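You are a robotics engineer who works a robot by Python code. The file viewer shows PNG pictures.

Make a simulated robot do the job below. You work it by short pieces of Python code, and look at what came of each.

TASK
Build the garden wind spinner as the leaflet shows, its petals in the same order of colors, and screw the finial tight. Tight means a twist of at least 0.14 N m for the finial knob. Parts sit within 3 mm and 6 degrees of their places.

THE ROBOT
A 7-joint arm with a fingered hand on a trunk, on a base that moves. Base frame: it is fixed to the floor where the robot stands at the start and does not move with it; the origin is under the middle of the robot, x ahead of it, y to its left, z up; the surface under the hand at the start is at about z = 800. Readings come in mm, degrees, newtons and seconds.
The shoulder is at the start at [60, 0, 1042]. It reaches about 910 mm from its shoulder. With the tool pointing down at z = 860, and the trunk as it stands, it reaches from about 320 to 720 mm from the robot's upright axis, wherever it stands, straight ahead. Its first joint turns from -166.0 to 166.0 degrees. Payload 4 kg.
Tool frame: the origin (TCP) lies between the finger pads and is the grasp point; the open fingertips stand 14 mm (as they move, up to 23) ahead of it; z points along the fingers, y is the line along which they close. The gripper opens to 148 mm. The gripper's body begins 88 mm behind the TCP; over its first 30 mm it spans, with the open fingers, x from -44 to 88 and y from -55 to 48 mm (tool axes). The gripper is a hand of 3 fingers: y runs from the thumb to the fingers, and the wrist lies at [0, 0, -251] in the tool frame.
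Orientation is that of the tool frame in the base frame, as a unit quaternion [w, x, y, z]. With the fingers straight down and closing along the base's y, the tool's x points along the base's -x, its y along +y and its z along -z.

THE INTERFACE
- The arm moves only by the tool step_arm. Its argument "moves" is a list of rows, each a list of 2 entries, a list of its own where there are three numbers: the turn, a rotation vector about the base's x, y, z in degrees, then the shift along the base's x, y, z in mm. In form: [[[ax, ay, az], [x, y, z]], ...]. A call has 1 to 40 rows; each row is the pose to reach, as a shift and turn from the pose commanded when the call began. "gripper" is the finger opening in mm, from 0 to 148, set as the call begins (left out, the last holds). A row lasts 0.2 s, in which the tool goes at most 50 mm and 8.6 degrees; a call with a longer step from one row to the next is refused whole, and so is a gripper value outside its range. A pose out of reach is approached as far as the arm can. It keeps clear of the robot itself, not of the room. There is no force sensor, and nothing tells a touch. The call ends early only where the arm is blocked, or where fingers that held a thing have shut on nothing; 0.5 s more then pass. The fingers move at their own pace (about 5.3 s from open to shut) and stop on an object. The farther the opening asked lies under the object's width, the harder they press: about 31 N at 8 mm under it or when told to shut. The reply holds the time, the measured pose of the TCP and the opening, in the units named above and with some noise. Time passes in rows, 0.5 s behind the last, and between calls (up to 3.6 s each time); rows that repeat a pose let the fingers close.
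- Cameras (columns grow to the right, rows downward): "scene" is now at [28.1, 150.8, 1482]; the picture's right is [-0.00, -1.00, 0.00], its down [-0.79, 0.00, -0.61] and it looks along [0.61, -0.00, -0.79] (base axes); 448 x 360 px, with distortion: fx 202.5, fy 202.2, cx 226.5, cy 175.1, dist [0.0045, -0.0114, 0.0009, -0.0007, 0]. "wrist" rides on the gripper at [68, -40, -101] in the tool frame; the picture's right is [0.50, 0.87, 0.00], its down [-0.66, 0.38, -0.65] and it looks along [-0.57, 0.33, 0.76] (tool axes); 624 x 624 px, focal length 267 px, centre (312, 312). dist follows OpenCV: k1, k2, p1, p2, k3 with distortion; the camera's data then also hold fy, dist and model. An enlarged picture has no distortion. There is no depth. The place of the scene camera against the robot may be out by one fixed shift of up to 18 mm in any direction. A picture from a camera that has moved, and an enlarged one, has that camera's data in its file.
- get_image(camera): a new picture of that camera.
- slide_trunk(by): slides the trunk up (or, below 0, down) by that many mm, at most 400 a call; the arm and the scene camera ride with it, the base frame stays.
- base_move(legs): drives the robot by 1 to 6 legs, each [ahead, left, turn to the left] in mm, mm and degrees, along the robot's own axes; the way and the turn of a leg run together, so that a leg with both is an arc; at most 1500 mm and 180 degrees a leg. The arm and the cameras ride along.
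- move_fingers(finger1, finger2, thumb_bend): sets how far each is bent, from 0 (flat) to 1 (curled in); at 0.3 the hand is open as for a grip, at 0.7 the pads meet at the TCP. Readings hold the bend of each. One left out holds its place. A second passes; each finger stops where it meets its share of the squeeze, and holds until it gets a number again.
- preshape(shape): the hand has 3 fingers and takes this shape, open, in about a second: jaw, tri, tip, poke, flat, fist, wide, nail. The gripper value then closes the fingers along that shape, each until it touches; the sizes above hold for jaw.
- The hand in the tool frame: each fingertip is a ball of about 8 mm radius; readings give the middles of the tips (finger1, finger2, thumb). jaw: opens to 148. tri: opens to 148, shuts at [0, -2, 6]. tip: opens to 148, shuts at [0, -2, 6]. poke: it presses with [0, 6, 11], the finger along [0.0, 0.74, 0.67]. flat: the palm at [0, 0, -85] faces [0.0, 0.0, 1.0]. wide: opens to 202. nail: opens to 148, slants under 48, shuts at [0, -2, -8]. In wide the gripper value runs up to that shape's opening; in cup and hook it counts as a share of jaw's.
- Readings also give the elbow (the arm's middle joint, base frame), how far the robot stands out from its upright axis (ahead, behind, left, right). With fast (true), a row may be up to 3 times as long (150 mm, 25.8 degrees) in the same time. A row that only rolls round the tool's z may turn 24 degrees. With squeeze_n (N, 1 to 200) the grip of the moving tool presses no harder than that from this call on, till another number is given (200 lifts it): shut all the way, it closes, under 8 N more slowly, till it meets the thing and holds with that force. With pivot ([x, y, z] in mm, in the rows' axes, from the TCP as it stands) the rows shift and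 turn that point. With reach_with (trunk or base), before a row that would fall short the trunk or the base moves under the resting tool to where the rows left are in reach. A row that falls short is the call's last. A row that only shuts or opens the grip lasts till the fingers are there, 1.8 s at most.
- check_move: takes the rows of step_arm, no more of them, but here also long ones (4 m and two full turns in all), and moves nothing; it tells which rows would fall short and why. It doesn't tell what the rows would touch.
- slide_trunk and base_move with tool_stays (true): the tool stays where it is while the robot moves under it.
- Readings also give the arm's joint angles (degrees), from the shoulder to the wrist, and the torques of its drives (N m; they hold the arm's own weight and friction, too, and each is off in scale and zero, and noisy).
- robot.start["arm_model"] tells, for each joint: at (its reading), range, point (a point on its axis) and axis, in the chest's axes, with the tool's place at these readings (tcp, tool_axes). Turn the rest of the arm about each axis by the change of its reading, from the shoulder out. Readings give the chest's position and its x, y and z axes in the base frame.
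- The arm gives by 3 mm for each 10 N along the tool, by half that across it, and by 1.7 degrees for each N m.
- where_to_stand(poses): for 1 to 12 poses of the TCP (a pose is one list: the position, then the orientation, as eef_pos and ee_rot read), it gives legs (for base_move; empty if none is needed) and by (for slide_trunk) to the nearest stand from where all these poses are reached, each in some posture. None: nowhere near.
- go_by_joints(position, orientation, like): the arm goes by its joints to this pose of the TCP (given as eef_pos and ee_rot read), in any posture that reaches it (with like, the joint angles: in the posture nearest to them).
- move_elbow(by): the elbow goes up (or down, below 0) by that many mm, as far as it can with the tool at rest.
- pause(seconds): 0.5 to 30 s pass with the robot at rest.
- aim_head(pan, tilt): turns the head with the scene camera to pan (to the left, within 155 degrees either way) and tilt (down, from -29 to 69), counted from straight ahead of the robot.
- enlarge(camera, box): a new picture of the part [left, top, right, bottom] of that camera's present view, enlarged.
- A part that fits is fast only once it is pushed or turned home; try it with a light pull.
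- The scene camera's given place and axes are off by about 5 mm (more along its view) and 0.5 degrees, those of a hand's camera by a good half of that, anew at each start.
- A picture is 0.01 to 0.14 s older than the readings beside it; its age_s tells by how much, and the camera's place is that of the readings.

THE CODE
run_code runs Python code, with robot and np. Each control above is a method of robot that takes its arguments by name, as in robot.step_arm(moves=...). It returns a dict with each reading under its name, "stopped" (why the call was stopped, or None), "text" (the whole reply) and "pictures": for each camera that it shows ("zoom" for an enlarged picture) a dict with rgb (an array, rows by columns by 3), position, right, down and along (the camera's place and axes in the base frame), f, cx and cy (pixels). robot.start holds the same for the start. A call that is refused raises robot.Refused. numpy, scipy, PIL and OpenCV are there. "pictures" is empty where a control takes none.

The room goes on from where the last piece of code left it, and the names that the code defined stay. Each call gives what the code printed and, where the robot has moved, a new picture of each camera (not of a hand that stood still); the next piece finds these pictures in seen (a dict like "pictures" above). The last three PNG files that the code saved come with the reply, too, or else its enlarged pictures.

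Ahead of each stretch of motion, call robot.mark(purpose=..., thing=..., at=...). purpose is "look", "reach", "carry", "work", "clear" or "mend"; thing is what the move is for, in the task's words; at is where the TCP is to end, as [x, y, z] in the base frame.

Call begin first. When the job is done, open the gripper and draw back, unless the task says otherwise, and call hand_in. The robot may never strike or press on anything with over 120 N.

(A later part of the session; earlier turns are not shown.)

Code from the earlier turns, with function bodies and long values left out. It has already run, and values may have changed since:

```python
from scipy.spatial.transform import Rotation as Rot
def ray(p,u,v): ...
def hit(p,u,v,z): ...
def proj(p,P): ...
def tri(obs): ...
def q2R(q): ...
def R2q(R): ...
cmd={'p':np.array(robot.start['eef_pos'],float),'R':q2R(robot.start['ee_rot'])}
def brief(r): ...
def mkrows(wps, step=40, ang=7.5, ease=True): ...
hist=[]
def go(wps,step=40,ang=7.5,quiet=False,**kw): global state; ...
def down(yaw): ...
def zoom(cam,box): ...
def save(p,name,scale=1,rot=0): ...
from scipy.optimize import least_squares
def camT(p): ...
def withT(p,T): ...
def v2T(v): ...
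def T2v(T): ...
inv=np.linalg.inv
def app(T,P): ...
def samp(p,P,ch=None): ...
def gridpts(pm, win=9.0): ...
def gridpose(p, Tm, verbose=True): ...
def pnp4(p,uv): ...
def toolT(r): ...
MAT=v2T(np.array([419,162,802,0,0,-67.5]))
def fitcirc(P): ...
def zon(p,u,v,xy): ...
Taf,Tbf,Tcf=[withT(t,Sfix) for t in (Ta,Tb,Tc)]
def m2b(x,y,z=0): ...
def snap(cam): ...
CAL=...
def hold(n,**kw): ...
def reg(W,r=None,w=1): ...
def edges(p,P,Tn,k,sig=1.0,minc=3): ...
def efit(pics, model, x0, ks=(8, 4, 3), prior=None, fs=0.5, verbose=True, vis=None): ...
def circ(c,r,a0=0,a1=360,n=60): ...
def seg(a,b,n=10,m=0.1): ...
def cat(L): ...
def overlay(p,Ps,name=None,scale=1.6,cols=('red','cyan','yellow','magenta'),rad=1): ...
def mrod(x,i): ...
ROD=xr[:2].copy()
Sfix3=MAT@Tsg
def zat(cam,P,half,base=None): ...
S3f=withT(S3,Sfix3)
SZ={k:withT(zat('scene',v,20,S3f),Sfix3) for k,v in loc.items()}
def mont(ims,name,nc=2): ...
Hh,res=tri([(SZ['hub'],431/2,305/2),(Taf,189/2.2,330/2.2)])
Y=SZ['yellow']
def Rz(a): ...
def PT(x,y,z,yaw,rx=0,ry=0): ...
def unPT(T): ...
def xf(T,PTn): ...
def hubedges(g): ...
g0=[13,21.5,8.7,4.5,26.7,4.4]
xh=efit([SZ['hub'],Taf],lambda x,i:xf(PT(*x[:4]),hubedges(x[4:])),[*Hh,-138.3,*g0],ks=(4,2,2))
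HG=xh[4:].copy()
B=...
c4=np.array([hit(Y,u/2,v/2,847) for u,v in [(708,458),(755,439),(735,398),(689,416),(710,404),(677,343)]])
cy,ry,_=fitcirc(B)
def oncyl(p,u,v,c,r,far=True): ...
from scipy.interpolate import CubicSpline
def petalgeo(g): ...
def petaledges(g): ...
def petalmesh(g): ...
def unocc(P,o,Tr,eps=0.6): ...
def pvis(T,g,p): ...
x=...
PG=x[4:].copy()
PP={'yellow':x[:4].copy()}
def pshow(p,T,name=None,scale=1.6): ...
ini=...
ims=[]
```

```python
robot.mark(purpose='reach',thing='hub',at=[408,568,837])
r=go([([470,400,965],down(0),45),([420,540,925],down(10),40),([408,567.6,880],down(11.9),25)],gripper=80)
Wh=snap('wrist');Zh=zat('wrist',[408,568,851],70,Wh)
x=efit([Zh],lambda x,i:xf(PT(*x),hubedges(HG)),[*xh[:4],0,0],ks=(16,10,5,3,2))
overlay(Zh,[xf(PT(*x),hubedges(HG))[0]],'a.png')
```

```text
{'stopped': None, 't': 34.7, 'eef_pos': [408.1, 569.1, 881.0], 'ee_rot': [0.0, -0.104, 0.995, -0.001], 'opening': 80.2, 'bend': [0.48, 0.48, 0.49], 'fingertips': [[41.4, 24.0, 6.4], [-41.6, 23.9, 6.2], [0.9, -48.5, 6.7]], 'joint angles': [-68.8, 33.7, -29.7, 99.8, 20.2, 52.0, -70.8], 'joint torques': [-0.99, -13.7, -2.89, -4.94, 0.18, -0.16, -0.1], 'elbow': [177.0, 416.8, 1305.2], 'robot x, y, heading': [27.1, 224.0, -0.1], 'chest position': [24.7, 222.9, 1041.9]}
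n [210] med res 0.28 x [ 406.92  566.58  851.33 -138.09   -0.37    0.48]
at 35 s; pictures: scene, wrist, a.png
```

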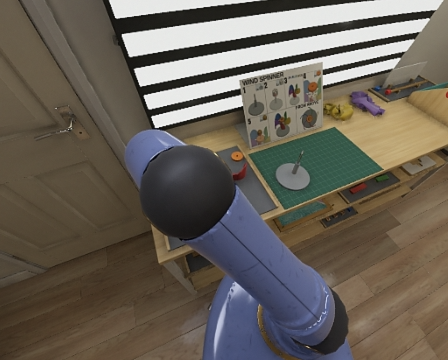

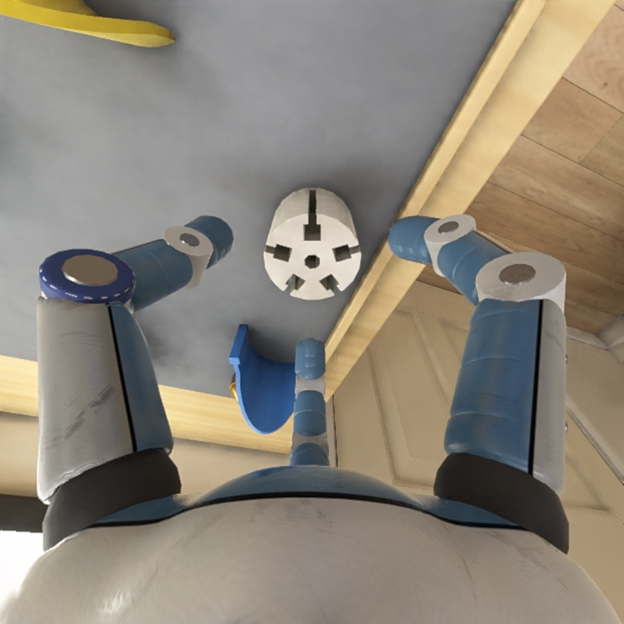

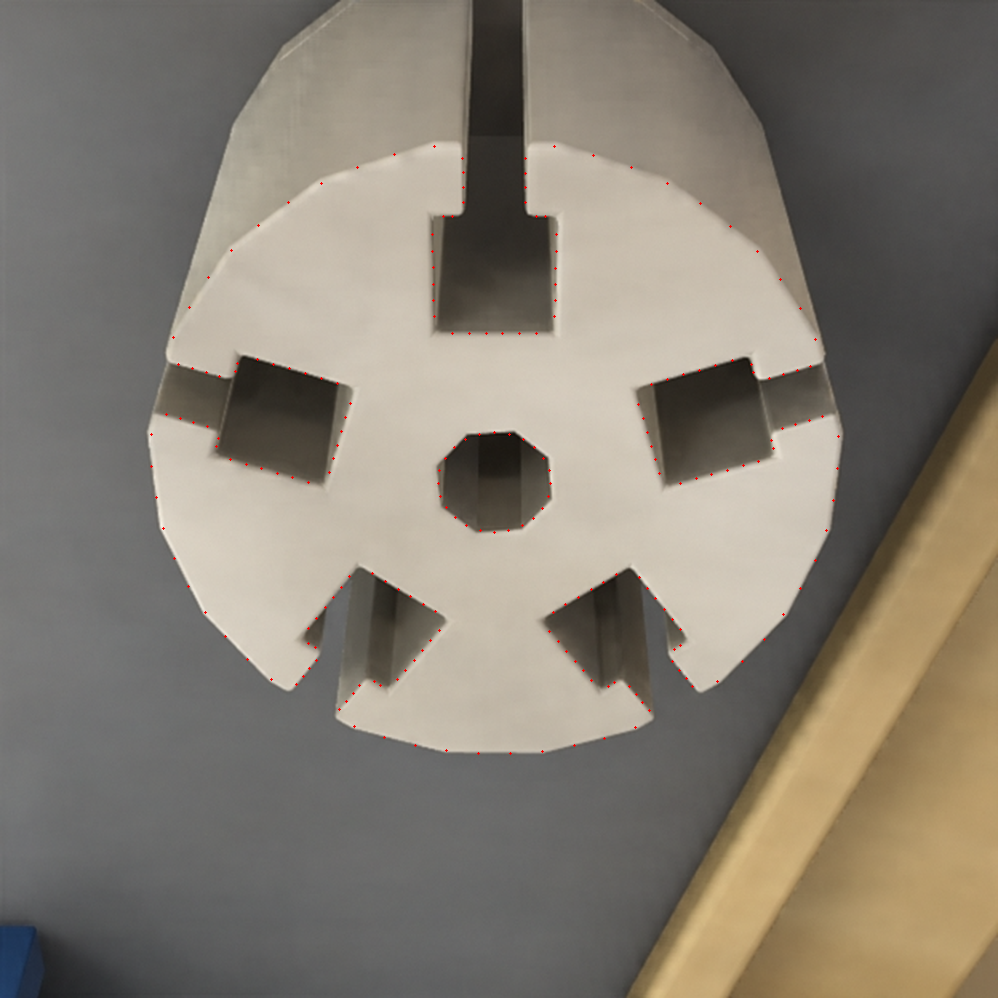

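```python
Srod=withT(zat('scene',[*ROD,900],22,S3f),Sfix3)
overlay(Srod,[circ([*ROD,892],9)[0],circ([*ROD,959.5],2,n=10)[0],circ([*ROD,946.5],4,n=12)[0]],'a.png',2)
r=go([([407.3,566.3,837],None,15)],gripper=70,quiet=True)
r=go([(cmd['p'],None)]*2,gripper=0,squeeze_n=18)
TC=inv(toolT(r))@camT(snap('wrist'))
def hubfit(Tguess,ks=(16,10,5,3,2),half=80,name='b.png'):
    W=snap('wrist');Z=zat('wrist',Tguess[:3,3],half,W)
    x=efit([Z],lambda x,i:xf(PT(*x),hubedges(HG)),unPT(Tguess),ks=ks)
    if name: overlay(Z,[xf(PT(*x),hubedges(HG))[0]],name)
    return inv(camT(Z))@PT(*x),Z
Hc,Z=hubfit(PT(*x));print(T2v(Hc))
robot.mark(purpose='carry',thing='hub',at=[572,104,922])
r=go([(cmd['p']+[0,0,20],None,10),(cmd['p']+[10,-20,90],None,35)])
Hc2,Z=hubfit(camT(snap('wrist'))@Hc);print(T2v(Hc2))
```

```text
{'stopped': None, 't': 37.3, 'eef_pos': [407.9, 567.6, 835.7], 'ee_rot': [0.0, -0.104, 0.995, -0.001], 'opening': 47.5, 'bend': [0.57, 0.57, 0.57], 'fingertips': [[28.0, 16.4, 6.4], [-26.4, 17.1, 5.6], [-0.4, -31.0, 6.4]], 'joint angles': [-67.8, 38.5, -28.4, 101.3, 23.9, 46.4, -73.6], 'joint torques': [-0.24, -14.46, -3.49, -5.03, 0.07, -0.09, -0.16], 'elbow': [190.5, 431.4, 1283.9], 'robot x, y, heading': [27.1, 224.0, -0.1], 'chest position': [24.9, 223.8, 1043.1]}
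n [211] med res 0.44 x [ 406.83  567.67  852.38 -138.14    0.11   -0.13]
[   0.09    1.54  115.44 -103.52  103.54   38.64]
{'stopped': None, 't': 38.8, 'eef_pos': [418.6, 548.1, 927.6], 'ee_rot': [0.001, -0.104, 0.995, 0.0], 'opening': 47.5, 'bend': [0.57, 0.57, 0.57], 'fingertips': [[28.0, 16.4, 6.4], [-26.4, 17.1, 5.6], [-0.4, -31.0, 6.4]], 'joint angles': [-67.8, 28.6, -31.5, 99.0, 17.1, 57.2, -71.4], 'joint torques': [-0.17, -12.66, -3.0, -6.1, 0.04, 0.01, -0.12], 'elbow': [172.1, 392.2, 1322.3], 'robot x, y, heading': [27.1, 224.0, -0.1], 'chest position': [24.9, 223.9, 1043.0]}
n [211] med res 0.4 x [ 418.11  547.17  943.04 -138.21    0.07    0.06]
[   0.08    1.55  115.66 -103.62  103.6    38.61]
at 39 s; pictures: scene, wrist, a.png, b.png
```

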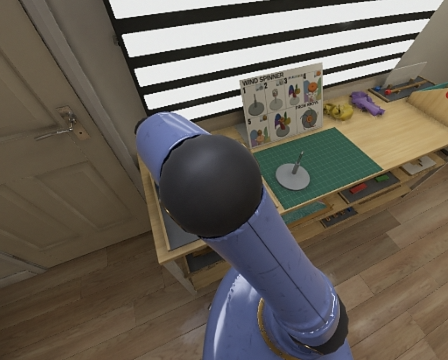

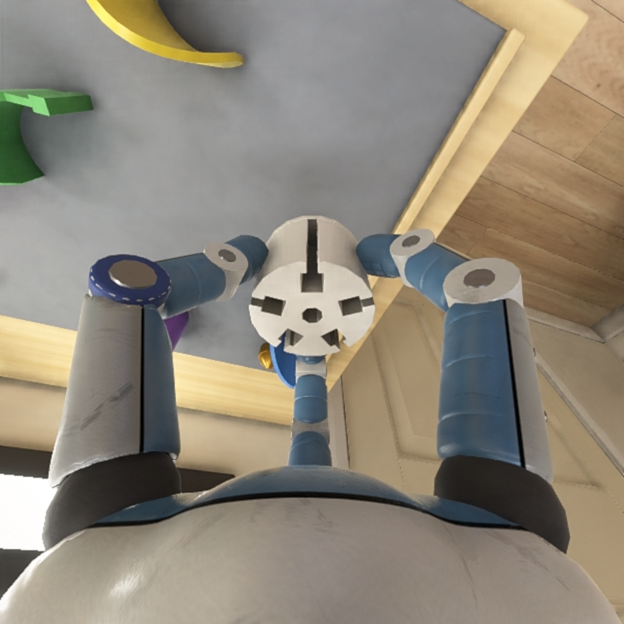

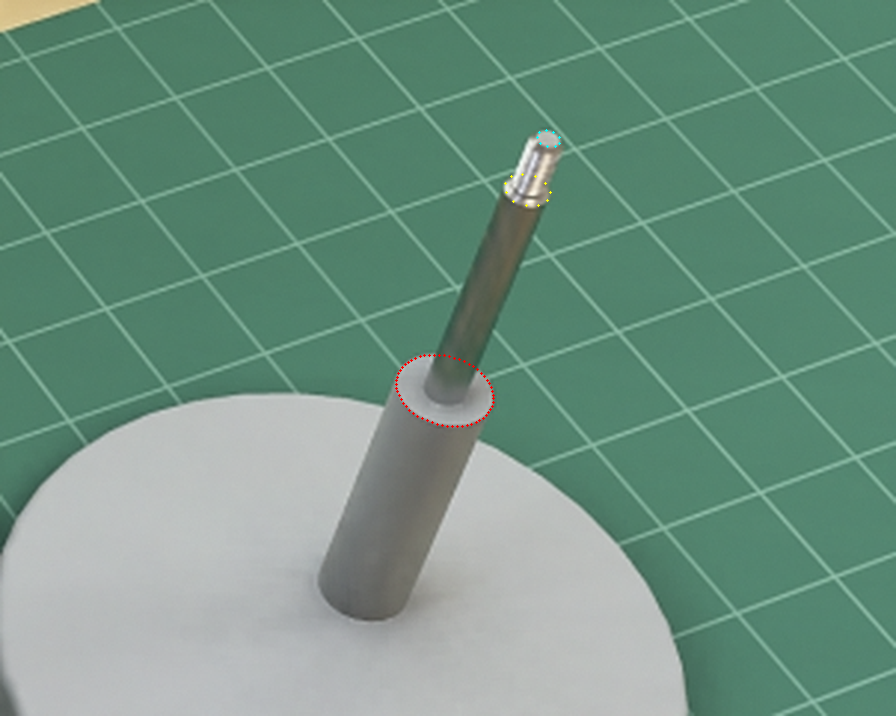

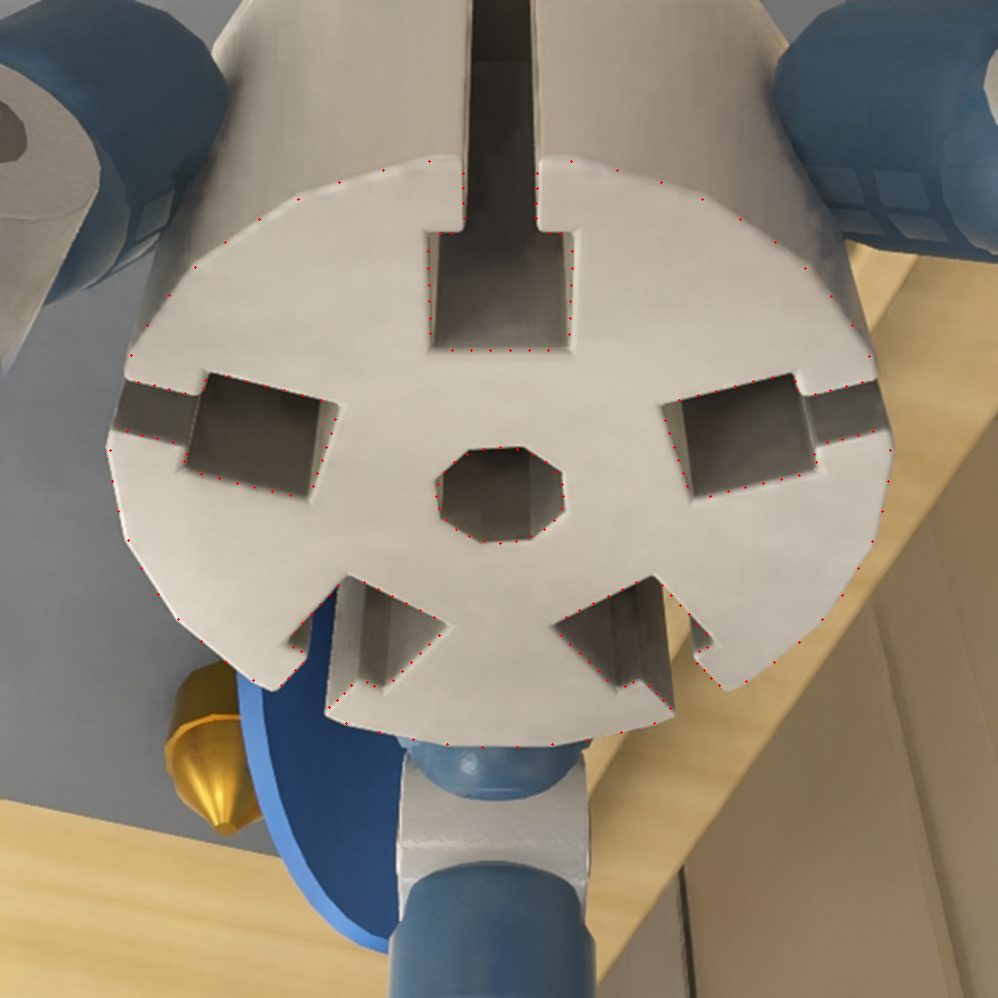

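```python
r=go([([490,370,985],down(-2),45),([550,180,1006],down(-14),42),([568,118,1003],down(-17),32),([572.5,105,995],None,16)])
def wreg(r=None):
    W=snap('wrist');Tm=reg(W,r);return withT(W,MAT@Tm)
Wf=wreg(r)
Hc,Z=hubfit(camT(snap('wrist'))@Hc2,ks=(6,3,2))
Hw=camT(Wf)@Hc;print('hub world',unPT(Hw),'bottom',app(Hw,[0,0,-44]),'rod',ROD)
```

```text
{'stopped': None, 't': 42.0, 'eef_pos': [572.9, 105.5, 995.5], 'ee_rot': [-0.004, 0.148, 0.989, -0.001], 'opening': 47.9, 'bend': [0.57, 0.57, 0.57], 'fingertips': [[28.0, 16.4, 6.4], [-26.4, 17.1, 5.6], [-0.4, -31.0, 6.4]], 'joint angles': [-16.5, 34.5, -46.5, 82.7, 25.2, 73.9, -104.7], 'joint torques': [-0.51, -13.98, -4.59, -5.92, -0.02, -0.16, -0.11], 'elbow': [296.0, 257.6, 1306.0], 'robot x, y, heading': [27.1, 224.0, -0.1], 'chest position': [24.8, 223.7, 1042.9]}
grid n 84 rms px 0.092
mat by this view [418.64 163.4  802.23   0.2   -0.04 -67.57]
n [210] med res 0.32 x [ 571.61  104.87 1011.39 -167.26   -0.29   -0.49]
hub world [ 572.53  104.17 1010.95 -167.19   -0.19   -0.65] bottom [572.01 104.2  966.95] rod [572.21 104.36]
at 42 s; pictures: scene, wrist, b.png
```

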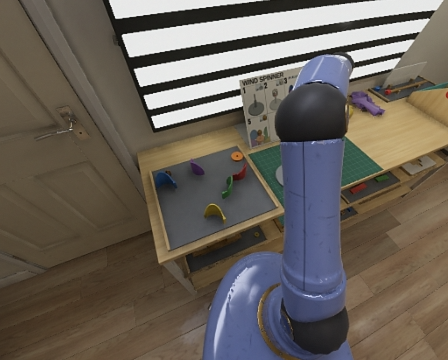

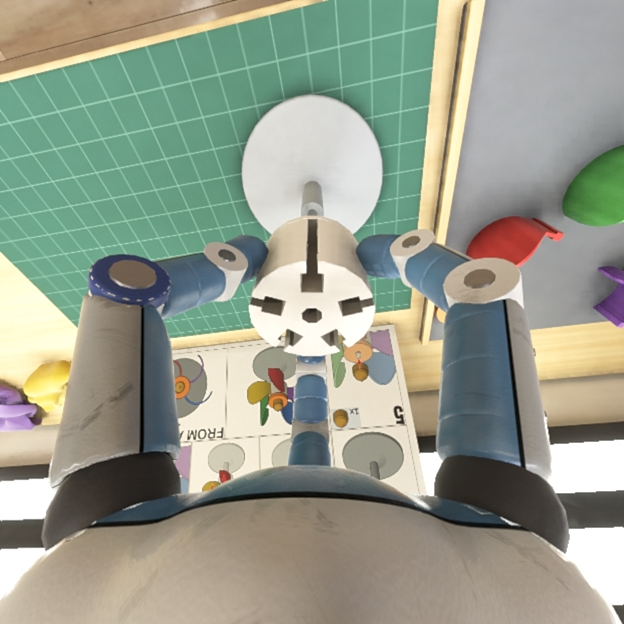

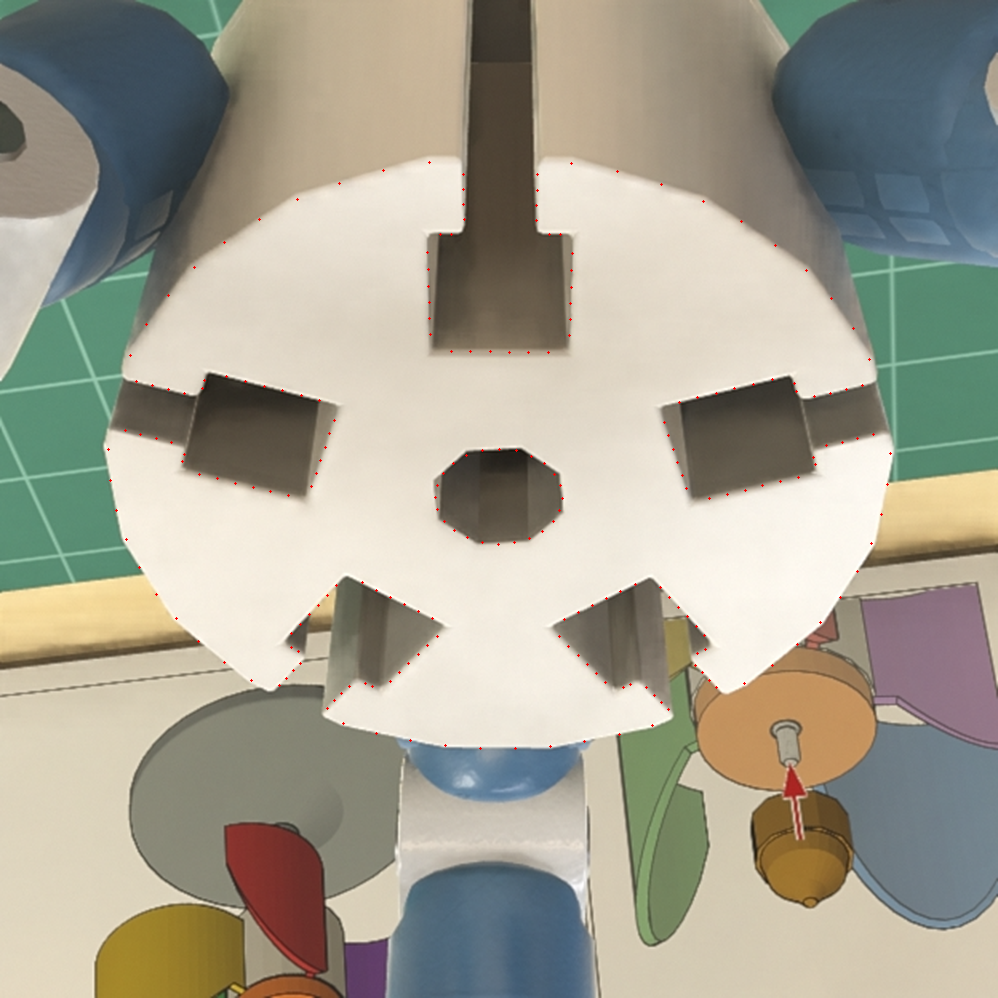

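```python
r=go([(cmd['p']+[0,0.1,-30],None,5)])
Wf=wreg(r);Hc3,Z=hubfit(camT(snap('wrist'))@Hc,ks=(10,6,3,2))
Hw=camT(Wf)@Hc3;sl=T2v(inv(Hc)@Hc3);print('hub world',unPT(Hw),'slip',sl)
if np.linalg.norm(sl[:3])<1.2 and abs(Hw[2,3]-981)<1.5:
    d=ROD-Hw[:2,3]
    r=go([(cmd['p']+[d[0],d[1],936+5-Hw[2,3]],None,10),(cmd['p']+[d[0],d[1],936-Hw[2,3]],None,3)])
    Wf=wreg(r);Hc4,Z=hubfit(camT(snap('wrist'))@Hc3,ks=(10,6,3,2))
    Hw=camT(Wf)@Hc4;print('hub world',unPT(Hw),'slip',T2v(inv(Hc)@Hc4))
```

```text
{'stopped': None, 't': 43.6, 'eef_pos': [572.1, 105.5, 966.8], 'ee_rot': [-0.002, 0.147, 0.989, 0.0], 'opening': 47.9, 'bend': [0.57, 0.57, 0.57], 'fingertips': [[28.0, 16.4, 6.4], [-28.4, 17.6, 5.7], [-0.4, -31.0, 6.4]], 'joint angles': [-16.1, 35.7, -45.1, 85.9, 26.1, 69.5, -105.6], 'joint torques': [0.71, -13.53, -4.56, -4.9, -0.26, 0.14, -0.19], 'elbow': [299.9, 259.0, 1300.6], 'robot x, y, heading': [27.2, 224.0, -0.1], 'chest position': [25.1, 223.7, 1042.9]}
grid n 75 rms px 0.085
mat by this view [419.55 163.63 801.99   0.3   -0.05 -67.54]
n [207] med res 0.31 x [ 572.24  105.03  982.09 -167.18   -0.31    0.04]
hub world [ 572.36  104.16  981.78 -167.15   -0.15   -0.2 ] slip [ 0.05 -0.01  0.04 -0.01  0.34  0.1 ]
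{'stopped': None, 't': 45.4, 'eef_pos': [573.2, 104.7, 920.1], 'ee_rot': [-0.001, 0.148, 0.989, -0.002], 'opening': 47.9, 'bend': [0.57, 0.57, 0.57], 'fingertips': [[27.1, 16.0, 5.5], [-28.0, 16.3, 5.6], [-0.4, -31.0, 6.4]], 'joint angles': [-15.8, 38.8, -43.9, 90.1, 29.1, 63.1, -107.9], 'joint torques': [-0.31, -13.72, -4.88, -4.16, -0.26, 0.44, -0.18], 'elbow': [311.4, 263.4, 1289.6], 'robot x, y, heading': [27.1, 224.0, -0.1], 'chest position': [25.2, 223.7, 1043.1]}
grid n 68 rms px 0.077
mat by this view [419.01 161.94 800.99   0.36  -0.15 -67.46]
n [201] med res 0.32 x [ 571.44  103.92  935.13 -167.46   -0.21    0.41]
hub world [ 572.11  104.37  935.53 -167.49   -0.07    0.07] slip [-0.13  0.09  0.22 -0.03  0.44 -0.29]
at 45 s; pictures: scene, wrist, b.png
```

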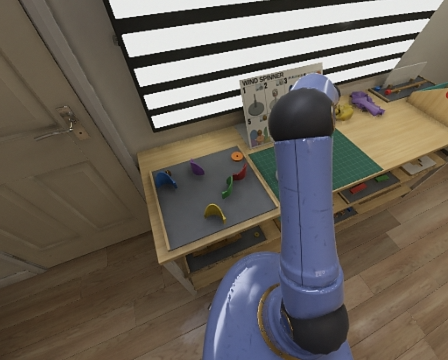

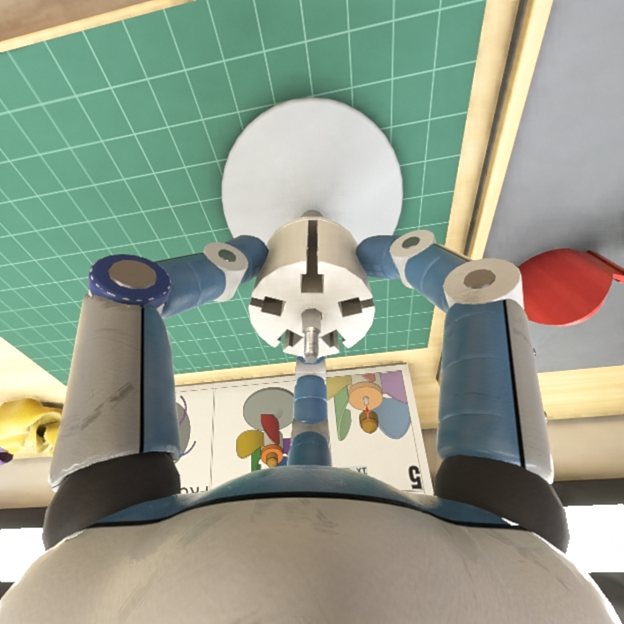

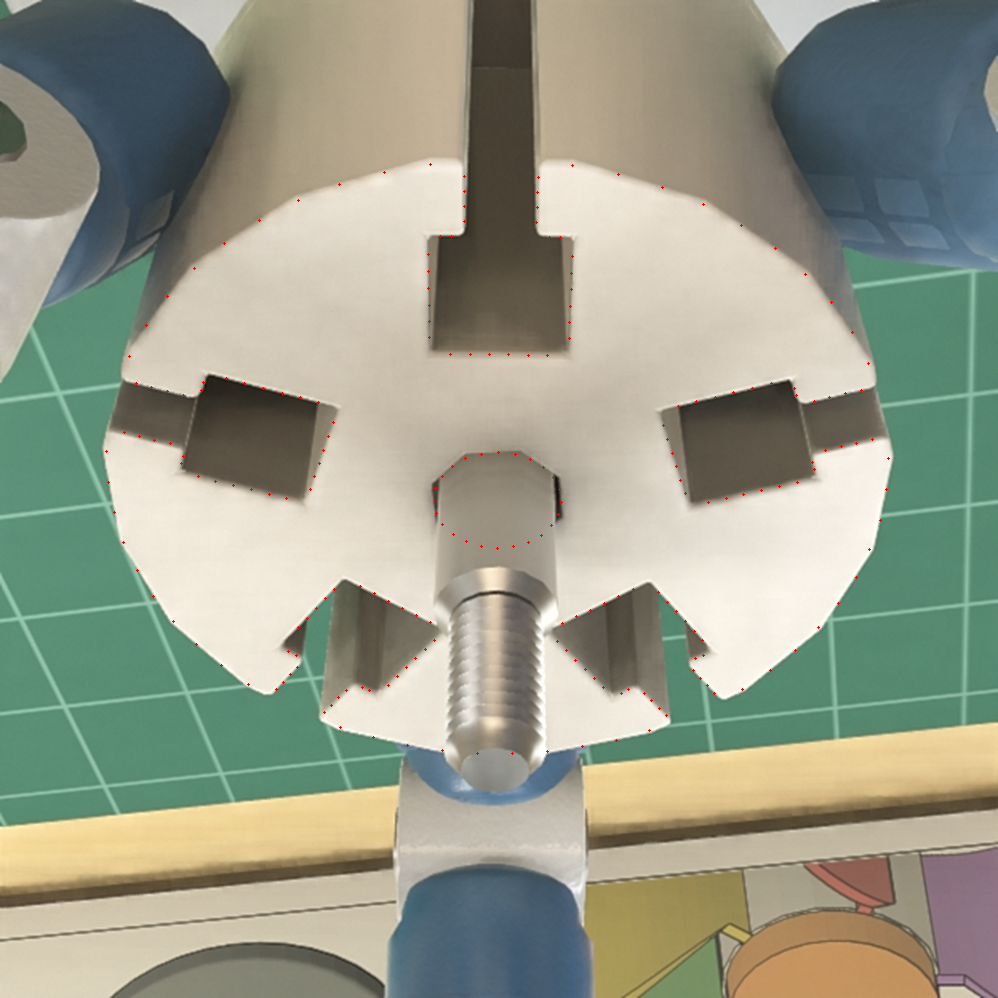

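```python
r=go([(cmd['p']+[0,0,-0.5],down(-31))],ang=7,quiet=True)
robot.mark(purpose='clear',thing='hub',at=[572,105,990])
r=go([(cmd['p'],None)],gripper=72,quiet=True)
Wf=wreg(r);Hc5,Z=hubfit(camT(snap('wrist'))@Hc4,ks=(16,10,6,3,2),name='a.png');print('hub',unPT(camT(Wf)@Hc5));HZ=[withT(Z,camT(Wf))]
r=go([(cmd['p']+[0,0,70],None,35)])
Hw=camT(Wf)@Hc5
Wf=wreg(r);Hc6,Z=hubfit(camT(snap('wrist'))@inv(camT(Wf))@Hw,ks=(10,6,3,2),half=55);Hw=camT(Wf)@Hc6;print('hub',unPT(Hw));HZ.append(withT(Z,camT(Wf)))
x=efit(HZ,lambda x,i:xf(PT(*x[:6]),hubedges(x[6:])),[*unPT(Hw),*HG],ks=(4,2,2))
```

```text
grid n 71 rms px 0.06
mat by this view [418.16 163.78 802.17   0.32  -0.03 -67.48]
n [198] med res 0.29 x [570.81 105.73 936.01 178.26  -0.21   0.26]
hub [572.08 104.45 935.55 178.24   0.03   0.07]
{'stopped': None, 't': 48.5, 'eef_pos': [570.1, 105.5, 989.6], 'ee_rot': [-0.001, 0.265, 0.964, -0.002], 'opening': 71.4, 'bend': [0.51, 0.51, 0.51], 'fingertips': [[38.1, 22.5, 5.9], [-38.2, 22.9, 5.6], [0.0, -42.7, 5.8]], 'joint angles': [-18.9, 35.3, -49.9, 84.6, 27.3, 72.9, -92.6], 'joint torques': [-0.02, -13.02, -4.32, -5.86, 0.15, -0.01, -0.1], 'elbow': [294.1, 268.3, 1305.2], 'robot x, y, heading': [27.1, 224.0, -0.1], 'chest position': [25.0, 223.6, 1042.9]}
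grid n 106 rms px 0.081
mat by this view [418.89 163.3  802.13   0.29  -0.04 -67.47]
n [199] med res 0.21 x [571.66 105.35 935.67 178.25  -0.15   0.37]
hub [572.17 104.46 935.27 178.22   0.06   0.19]
n [200, 199] med res 0.2 x [571.95 104.46 935.7  178.23   0.04   0.11  12.55  21.42   8.89   4.38  26.68   4.46]
at 48 s; pictures: scene, wrist, a.png, b.png
```

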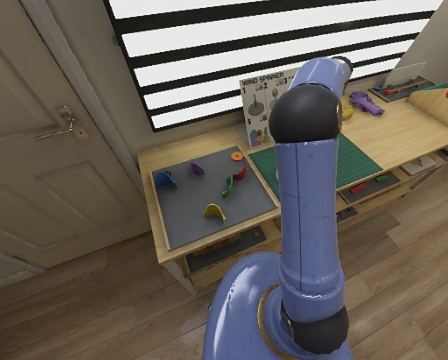

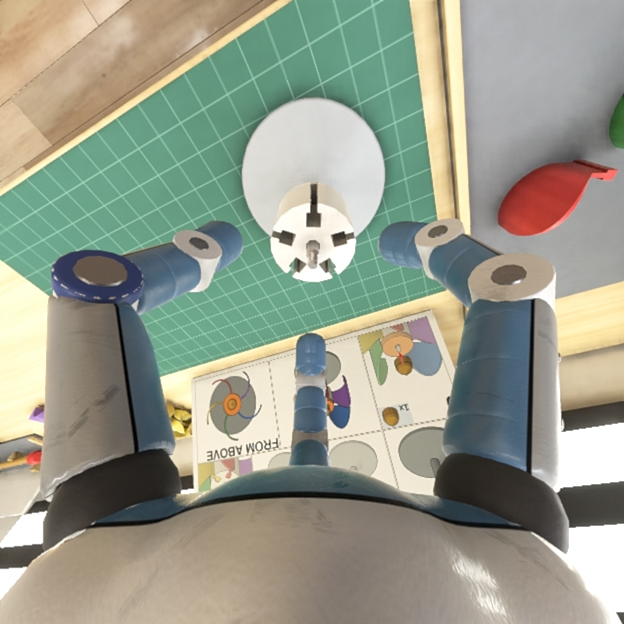

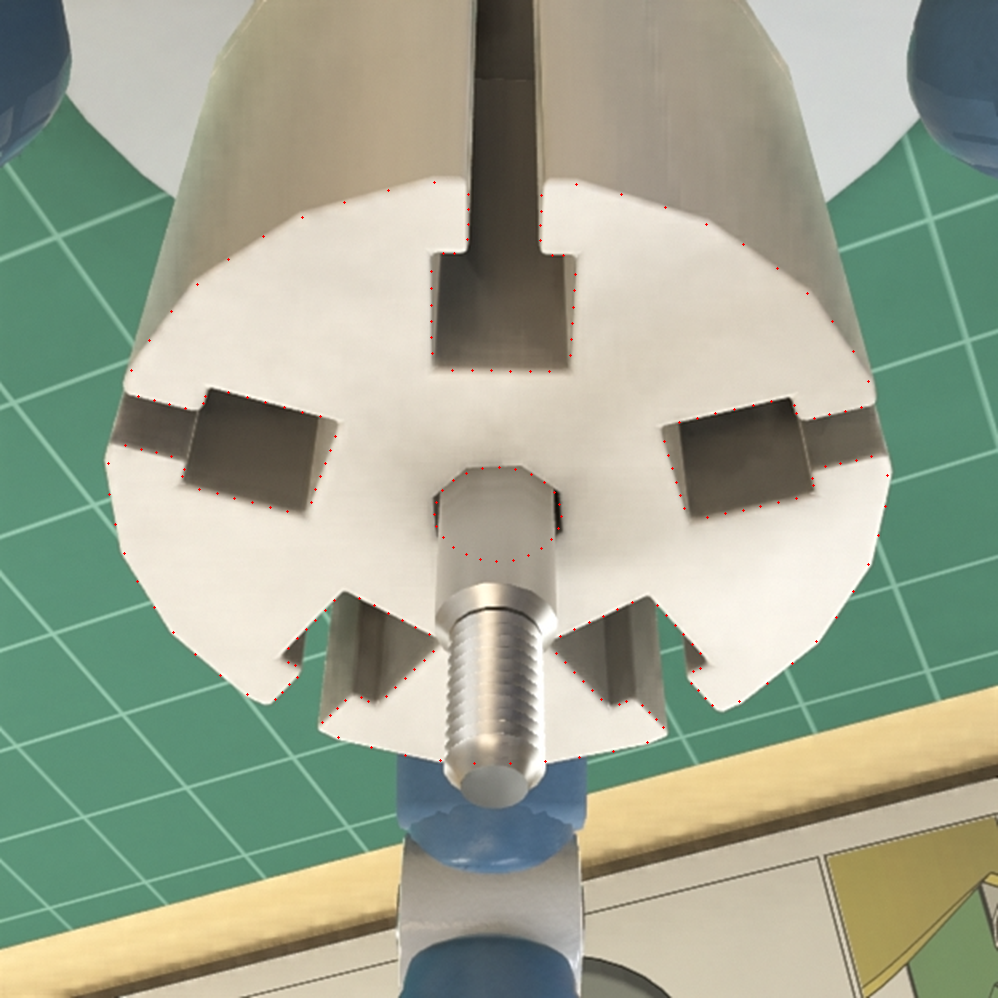

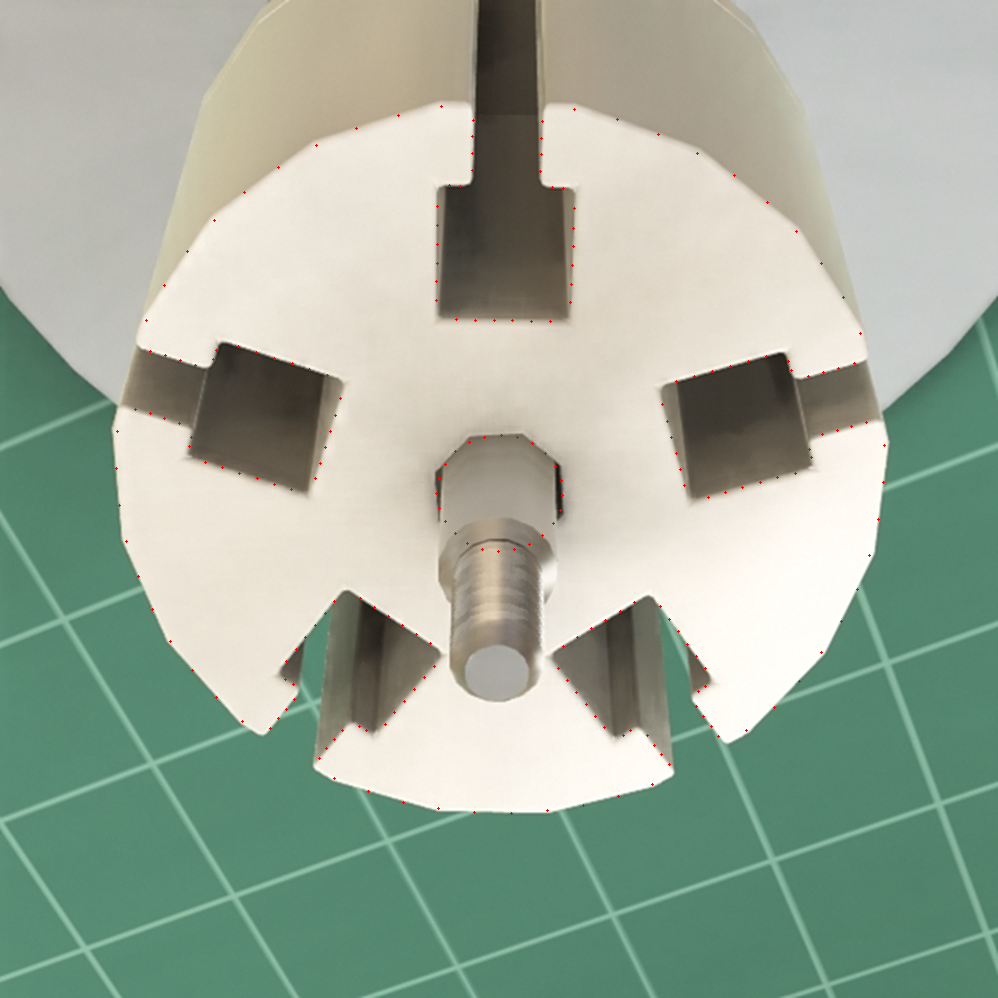

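```python
HG=x[6:].copy();HUB=np.array([572.05,104.45,935.6,178.23])
Gc=app(Hc2,[0,0,-21.5])
TCm=v2T(np.mean([T2v(inv(c_['tool'])@c_['cam']) for c_ in CAL if c_['tool'] is not None],0));print(T2v(TCm),app(TCm,Gc))
AL=60
GL=np.array([PG[4]+(PG[5]+2.5)*np.sin(np.radians(AL)),PG[5]-(PG[5]+2.5)*np.cos(np.radians(AL)),53.])
yawc={'v':-31.}
def flow(pts,yaw1,vmax=44,amax=8.3,R1=None,yspan=(0.,0.9),**kw):
    # smooth path through corner points pts (Chaikin), eased; yaw turns on the way
    P=np.array([cmd['p']]+[np.array(p,float) for p in pts])
    for _ in range(3):
        if len(P)>2:
            Q=[P[0]]
            for a_,b_ in zip(P[:-1],P[1:]): Q+=[.75*a_+.25*b_,.25*a_+.75*b_]
            P=np.array(Q+[P[-1]])
    s=np.r_[0,np.cumsum(np.linalg.norm(np.diff(P,axis=0),axis=1))];L=s[-1];y0=yawc['v']
    e0=(cmd['R']*down(y0).inv()).as_rotvec();e1=(R1*down(yaw1).inv()).as_rotvec() if R1 is not None else np.zeros(3)
    for n in range(2,41):
        w=np.minimum(1,np.minimum((np.arange(n)+1)/2.2,(n-np.arange(n))/2.8));u=np.cumsum(w)/w.sum()
        uy=np.clip((np.arange(1,n+1)/n-yspan[0])/(yspan[1]-yspan[0]),0,1)
        if L*w.max()/w.sum()<=vmax and abs(yaw1-y0)*np.diff(np.r_[0,uy]).max()<=amax: break
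    wp=[([np.interp(ui*L,s,P[:,k]) for k in range(3)],Rot.from_rotvec(e0+(e1-e0)*ui)*down(y0+(yaw1-y0)*yi)) for ui,yi in zip(u,uy)]
    r=go(wp,step=49.9,ang=8.55,**kw);yawc['v']=yaw1;return r
def fingercaps(r):
    # capsules of the fingers in the tool frame
    C=[]
    for t in r['fingertips']:
        t=np.array(t);d=np.r_[t[:2]/np.linalg.norm(t[:2]),0];z=np.array([0,0,1.])
        j2=t+14*d-21*z;j1=t+44*d-53*z;j1[:2]=d[:2]*min(72,np.linalg.norm(j1[:2]))
        C+=[(t,j2,10.5),(j2,j1,11.5),(j1,35*d-95*z,13)]
    return C
def fvis(P,p,r):
    Tt=camT(p)@inv(TCm);P=app(inv(Tt),P);o=TCm[:3,3];ok=np.ones(len(P),bool)
    for a_,b_,rad in fingercaps(r):
        for c_ in np.linspace(a_,b_,12):
            d=P-o;t=np.clip(((c_-o)@d.T)/(d*d).sum(1),0,1);ok&=np.linalg.norm(o+t[:,None]*d-c_,axis=1)>rad
    return ok
def zbox(W,P,m=12,minh=52):
    uv=proj(W,P);lo=uv.min(0)-m;hi=uv.max(0)+m;c_=(lo+hi)/2;h=max(minh,(hi-lo).max()/2);c_=np.clip(c_,h,624-h)
    return zoom('wrist',[round(c_[0]-h),round(c_[1]-h),round(c_[0]+h),round(c_[1]+h)])
def petfit(Tg,r,ks=(16,10,6,3,2),free=True,name='a.png',Tcam=None):
    W=snap('wrist')
    if Tcam is not None: W=withT(W,Tcam)
    E=petaledges(PG);Z=withT(zbox(W,app(Tg,E[0])),camT(W))
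    v=lambda x,i:pvis(PT(*x),PG,Z)&fvis(app(PT(*x),E[0]),Z,r)
    x=efit([Z],lambda x,i:xf(PT(*x),E),unPT(Tg)[:6 if free else 4],ks=ks,vis=v)
    if name: overlay(Z,[app(PT(*x),E[0])[v(x,0)]],name)
    return PT(*x),Z
k='green';G=app(PT(*PP[k]),GL)+[0,0,6];print(G)
robot.mark(purpose='reach',thing='green petal',at=G.tolist())
r=flow([[540,220,990],G+[0,-10,95],G+[0,0,42]],PP[k][3],gripper=40)
Tp,Zg1=petfit(PT(*PP[k]),r)
print('grasp pt',app(Tp,GL),'finger centre',app(camT(Zg1),Gc))
```

```text
[  67.3   -39.18 -101.82  -36.99  -21.32   57.36] [ 0.87 -0.62  6.17]
[507.1  357.44 866.47]
{'stopped': None, 't': 50.8, 'eef_pos': [508.2, 358.7, 907.9], 'ee_rot': [0.001, 0.507, 0.862, 0.0], 'opening': 39.9, 'bend': [0.59, 0.59, 0.59], 'fingertips': [[23.8, 14.0, 6.3], [-23.8, 14.3, 5.5], [-0.9, -28.8, 6.5]], 'joint angles': [-57.8, 34.7, -53.9, 104.9, 32.9, 57.6, -38.5], 'joint torques': [0.28, -11.52, -4.44, -5.47, 0.16, -0.02, -0.19], 'elbow': [219.5, 386.1, 1305.8], 'robot x, y, heading': [27.1, 224.0, -0.1], 'chest position': [25.3, 222.4, 1042.6]}
n [169] med res 0.2 x [466.67 395.18 808.61 -61.21   0.15   0.09]
grasp pt [505.02 359.97 861.57] finger centre [507.42 359.36 902.58]
at 51 s; pictures: scene, wrist, a.png
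```

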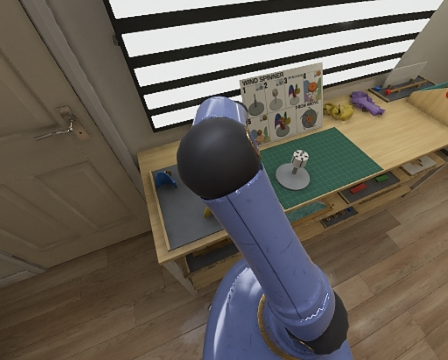

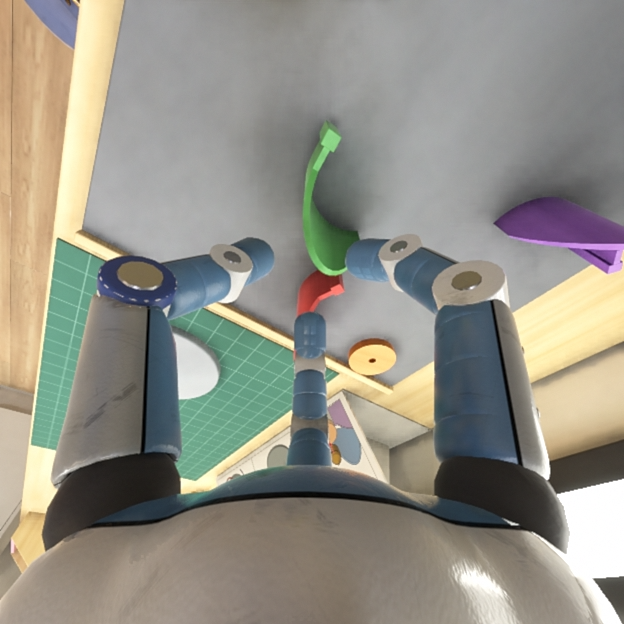

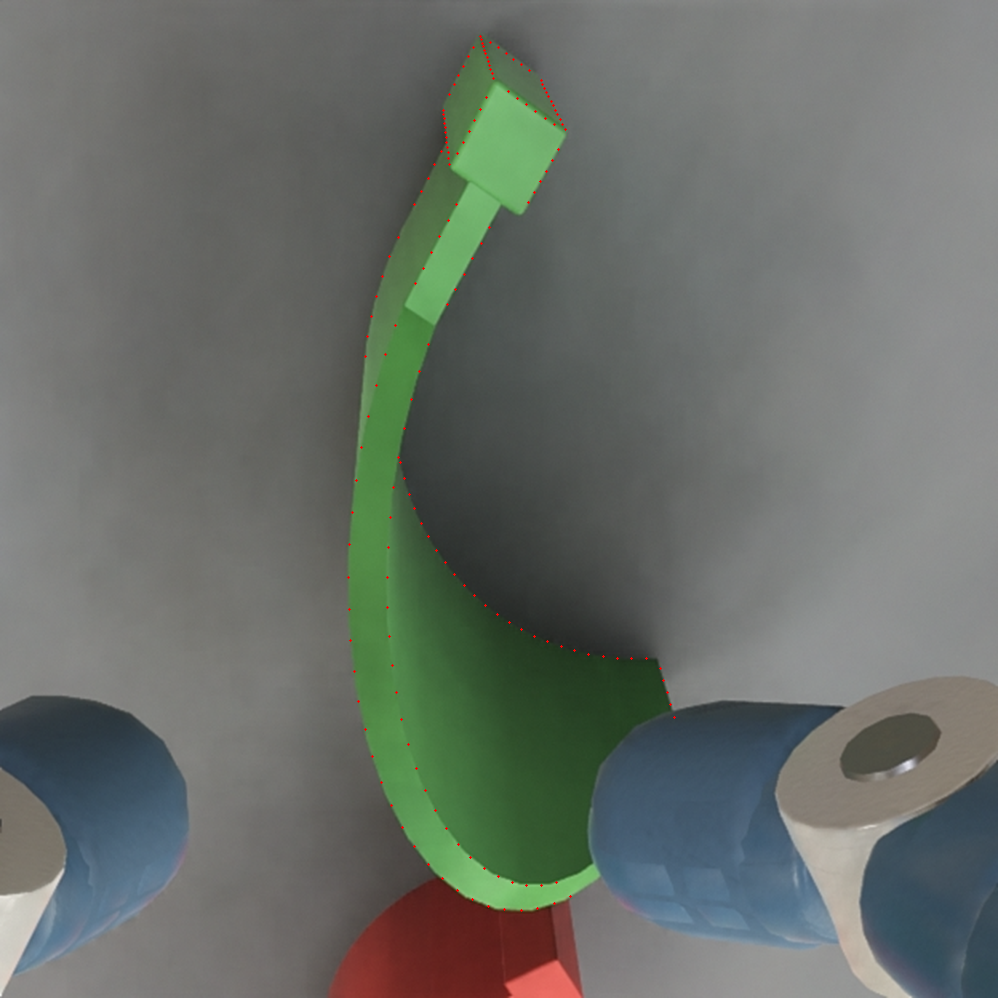

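```python
Wf=wreg(r);Zg1f=withT(Zg1,camT(Wf))
d=app(Tp,GL)-app(camT(Zg1),Gc)
r=go([(cmd['p']+[d[0],d[1],-15],None,15),(cmd['p']+d,None,13)],gripper=30)
Tp,Zg2=petfit(Tp,r,ks=(8,5,3,2));Wf=wreg(r);Zg2f=withT(Zg2,camT(Wf))
print('grasp pt',app(Tp,GL),'finger centre',app(camT(Zg2),Gc))
pics=[Zg1f,Zg2f,SZ['green'],Tcf,Y,Taf]
def mm(x,i): return xf(PT(*(x[:4] if i<4 else x[4:8])),petaledges(x[8:]))
def vv(x,i):
    T=PT(*(x[:4] if i<4 else x[4:8]));v=pvis(T,x[8:],pics[i])
    if i<2: v&=fvis(mm(x,i)[0],pics[i],hist[-2+i])
    return v
x=efit(pics,mm,[*PP['green'],*PP['yellow'],*PG],ks=(5,3,2,2),vis=vv)
overlay(Zg2f,[mm(x,1)[0][vv(x,1)]],'b.png')
```

```text
grid n 51 rms px 0.06
mat by this view [417.15 165.03 801.95   0.24  -0.2  -67.55]
{'stopped': None, 't': 52.3, 'eef_pos': [505.8, 358.0, 866.8], 'ee_rot': [0.0, 0.506, 0.862, -0.002], 'opening': 29.9, 'bend': [0.62, 0.62, 0.62], 'fingertips': [[19.1, 10.8, 6.0], [-19.9, 11.2, 6.1], [0.4, -23.7, 6.8]], 'joint angles': [-55.3, 37.7, -49.8, 107.7, 36.3, 52.0, -41.1], 'joint torques': [0.12, -11.77, -4.35, -4.82, 0.16, -0.12, -0.17], 'elbow': [235.6, 392.1, 1295.2], 'robot x, y, heading': [27.1, 224.0, -0.1], 'chest position': [25.3, 222.4, 1042.6]}
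n [154] med res 0.26 x [466.05 394.43 808.42 -61.15   0.06   0.06]
grid n 49 rms px 0.063
mat by this view [416.76 164.28 801.99   0.15  -0.23 -67.5 ]
grasp pt [504.49 359.32 861.38] finger centre [503.96 358.43 861.32]
n [159, 154, 170, 152, 198, 190] med res 0.18 x [468.43 392.24 808.13 -61.45 365.79 388.1  807.47  25.34   8.08   7.76  38.92   3.66  15.66  35.99 125.24  50.28  60.55  68.82  73.2   72.04  63.99
  47.93  22.06]
at 52 s; pictures: scene, wrist, a.png, b.png
```

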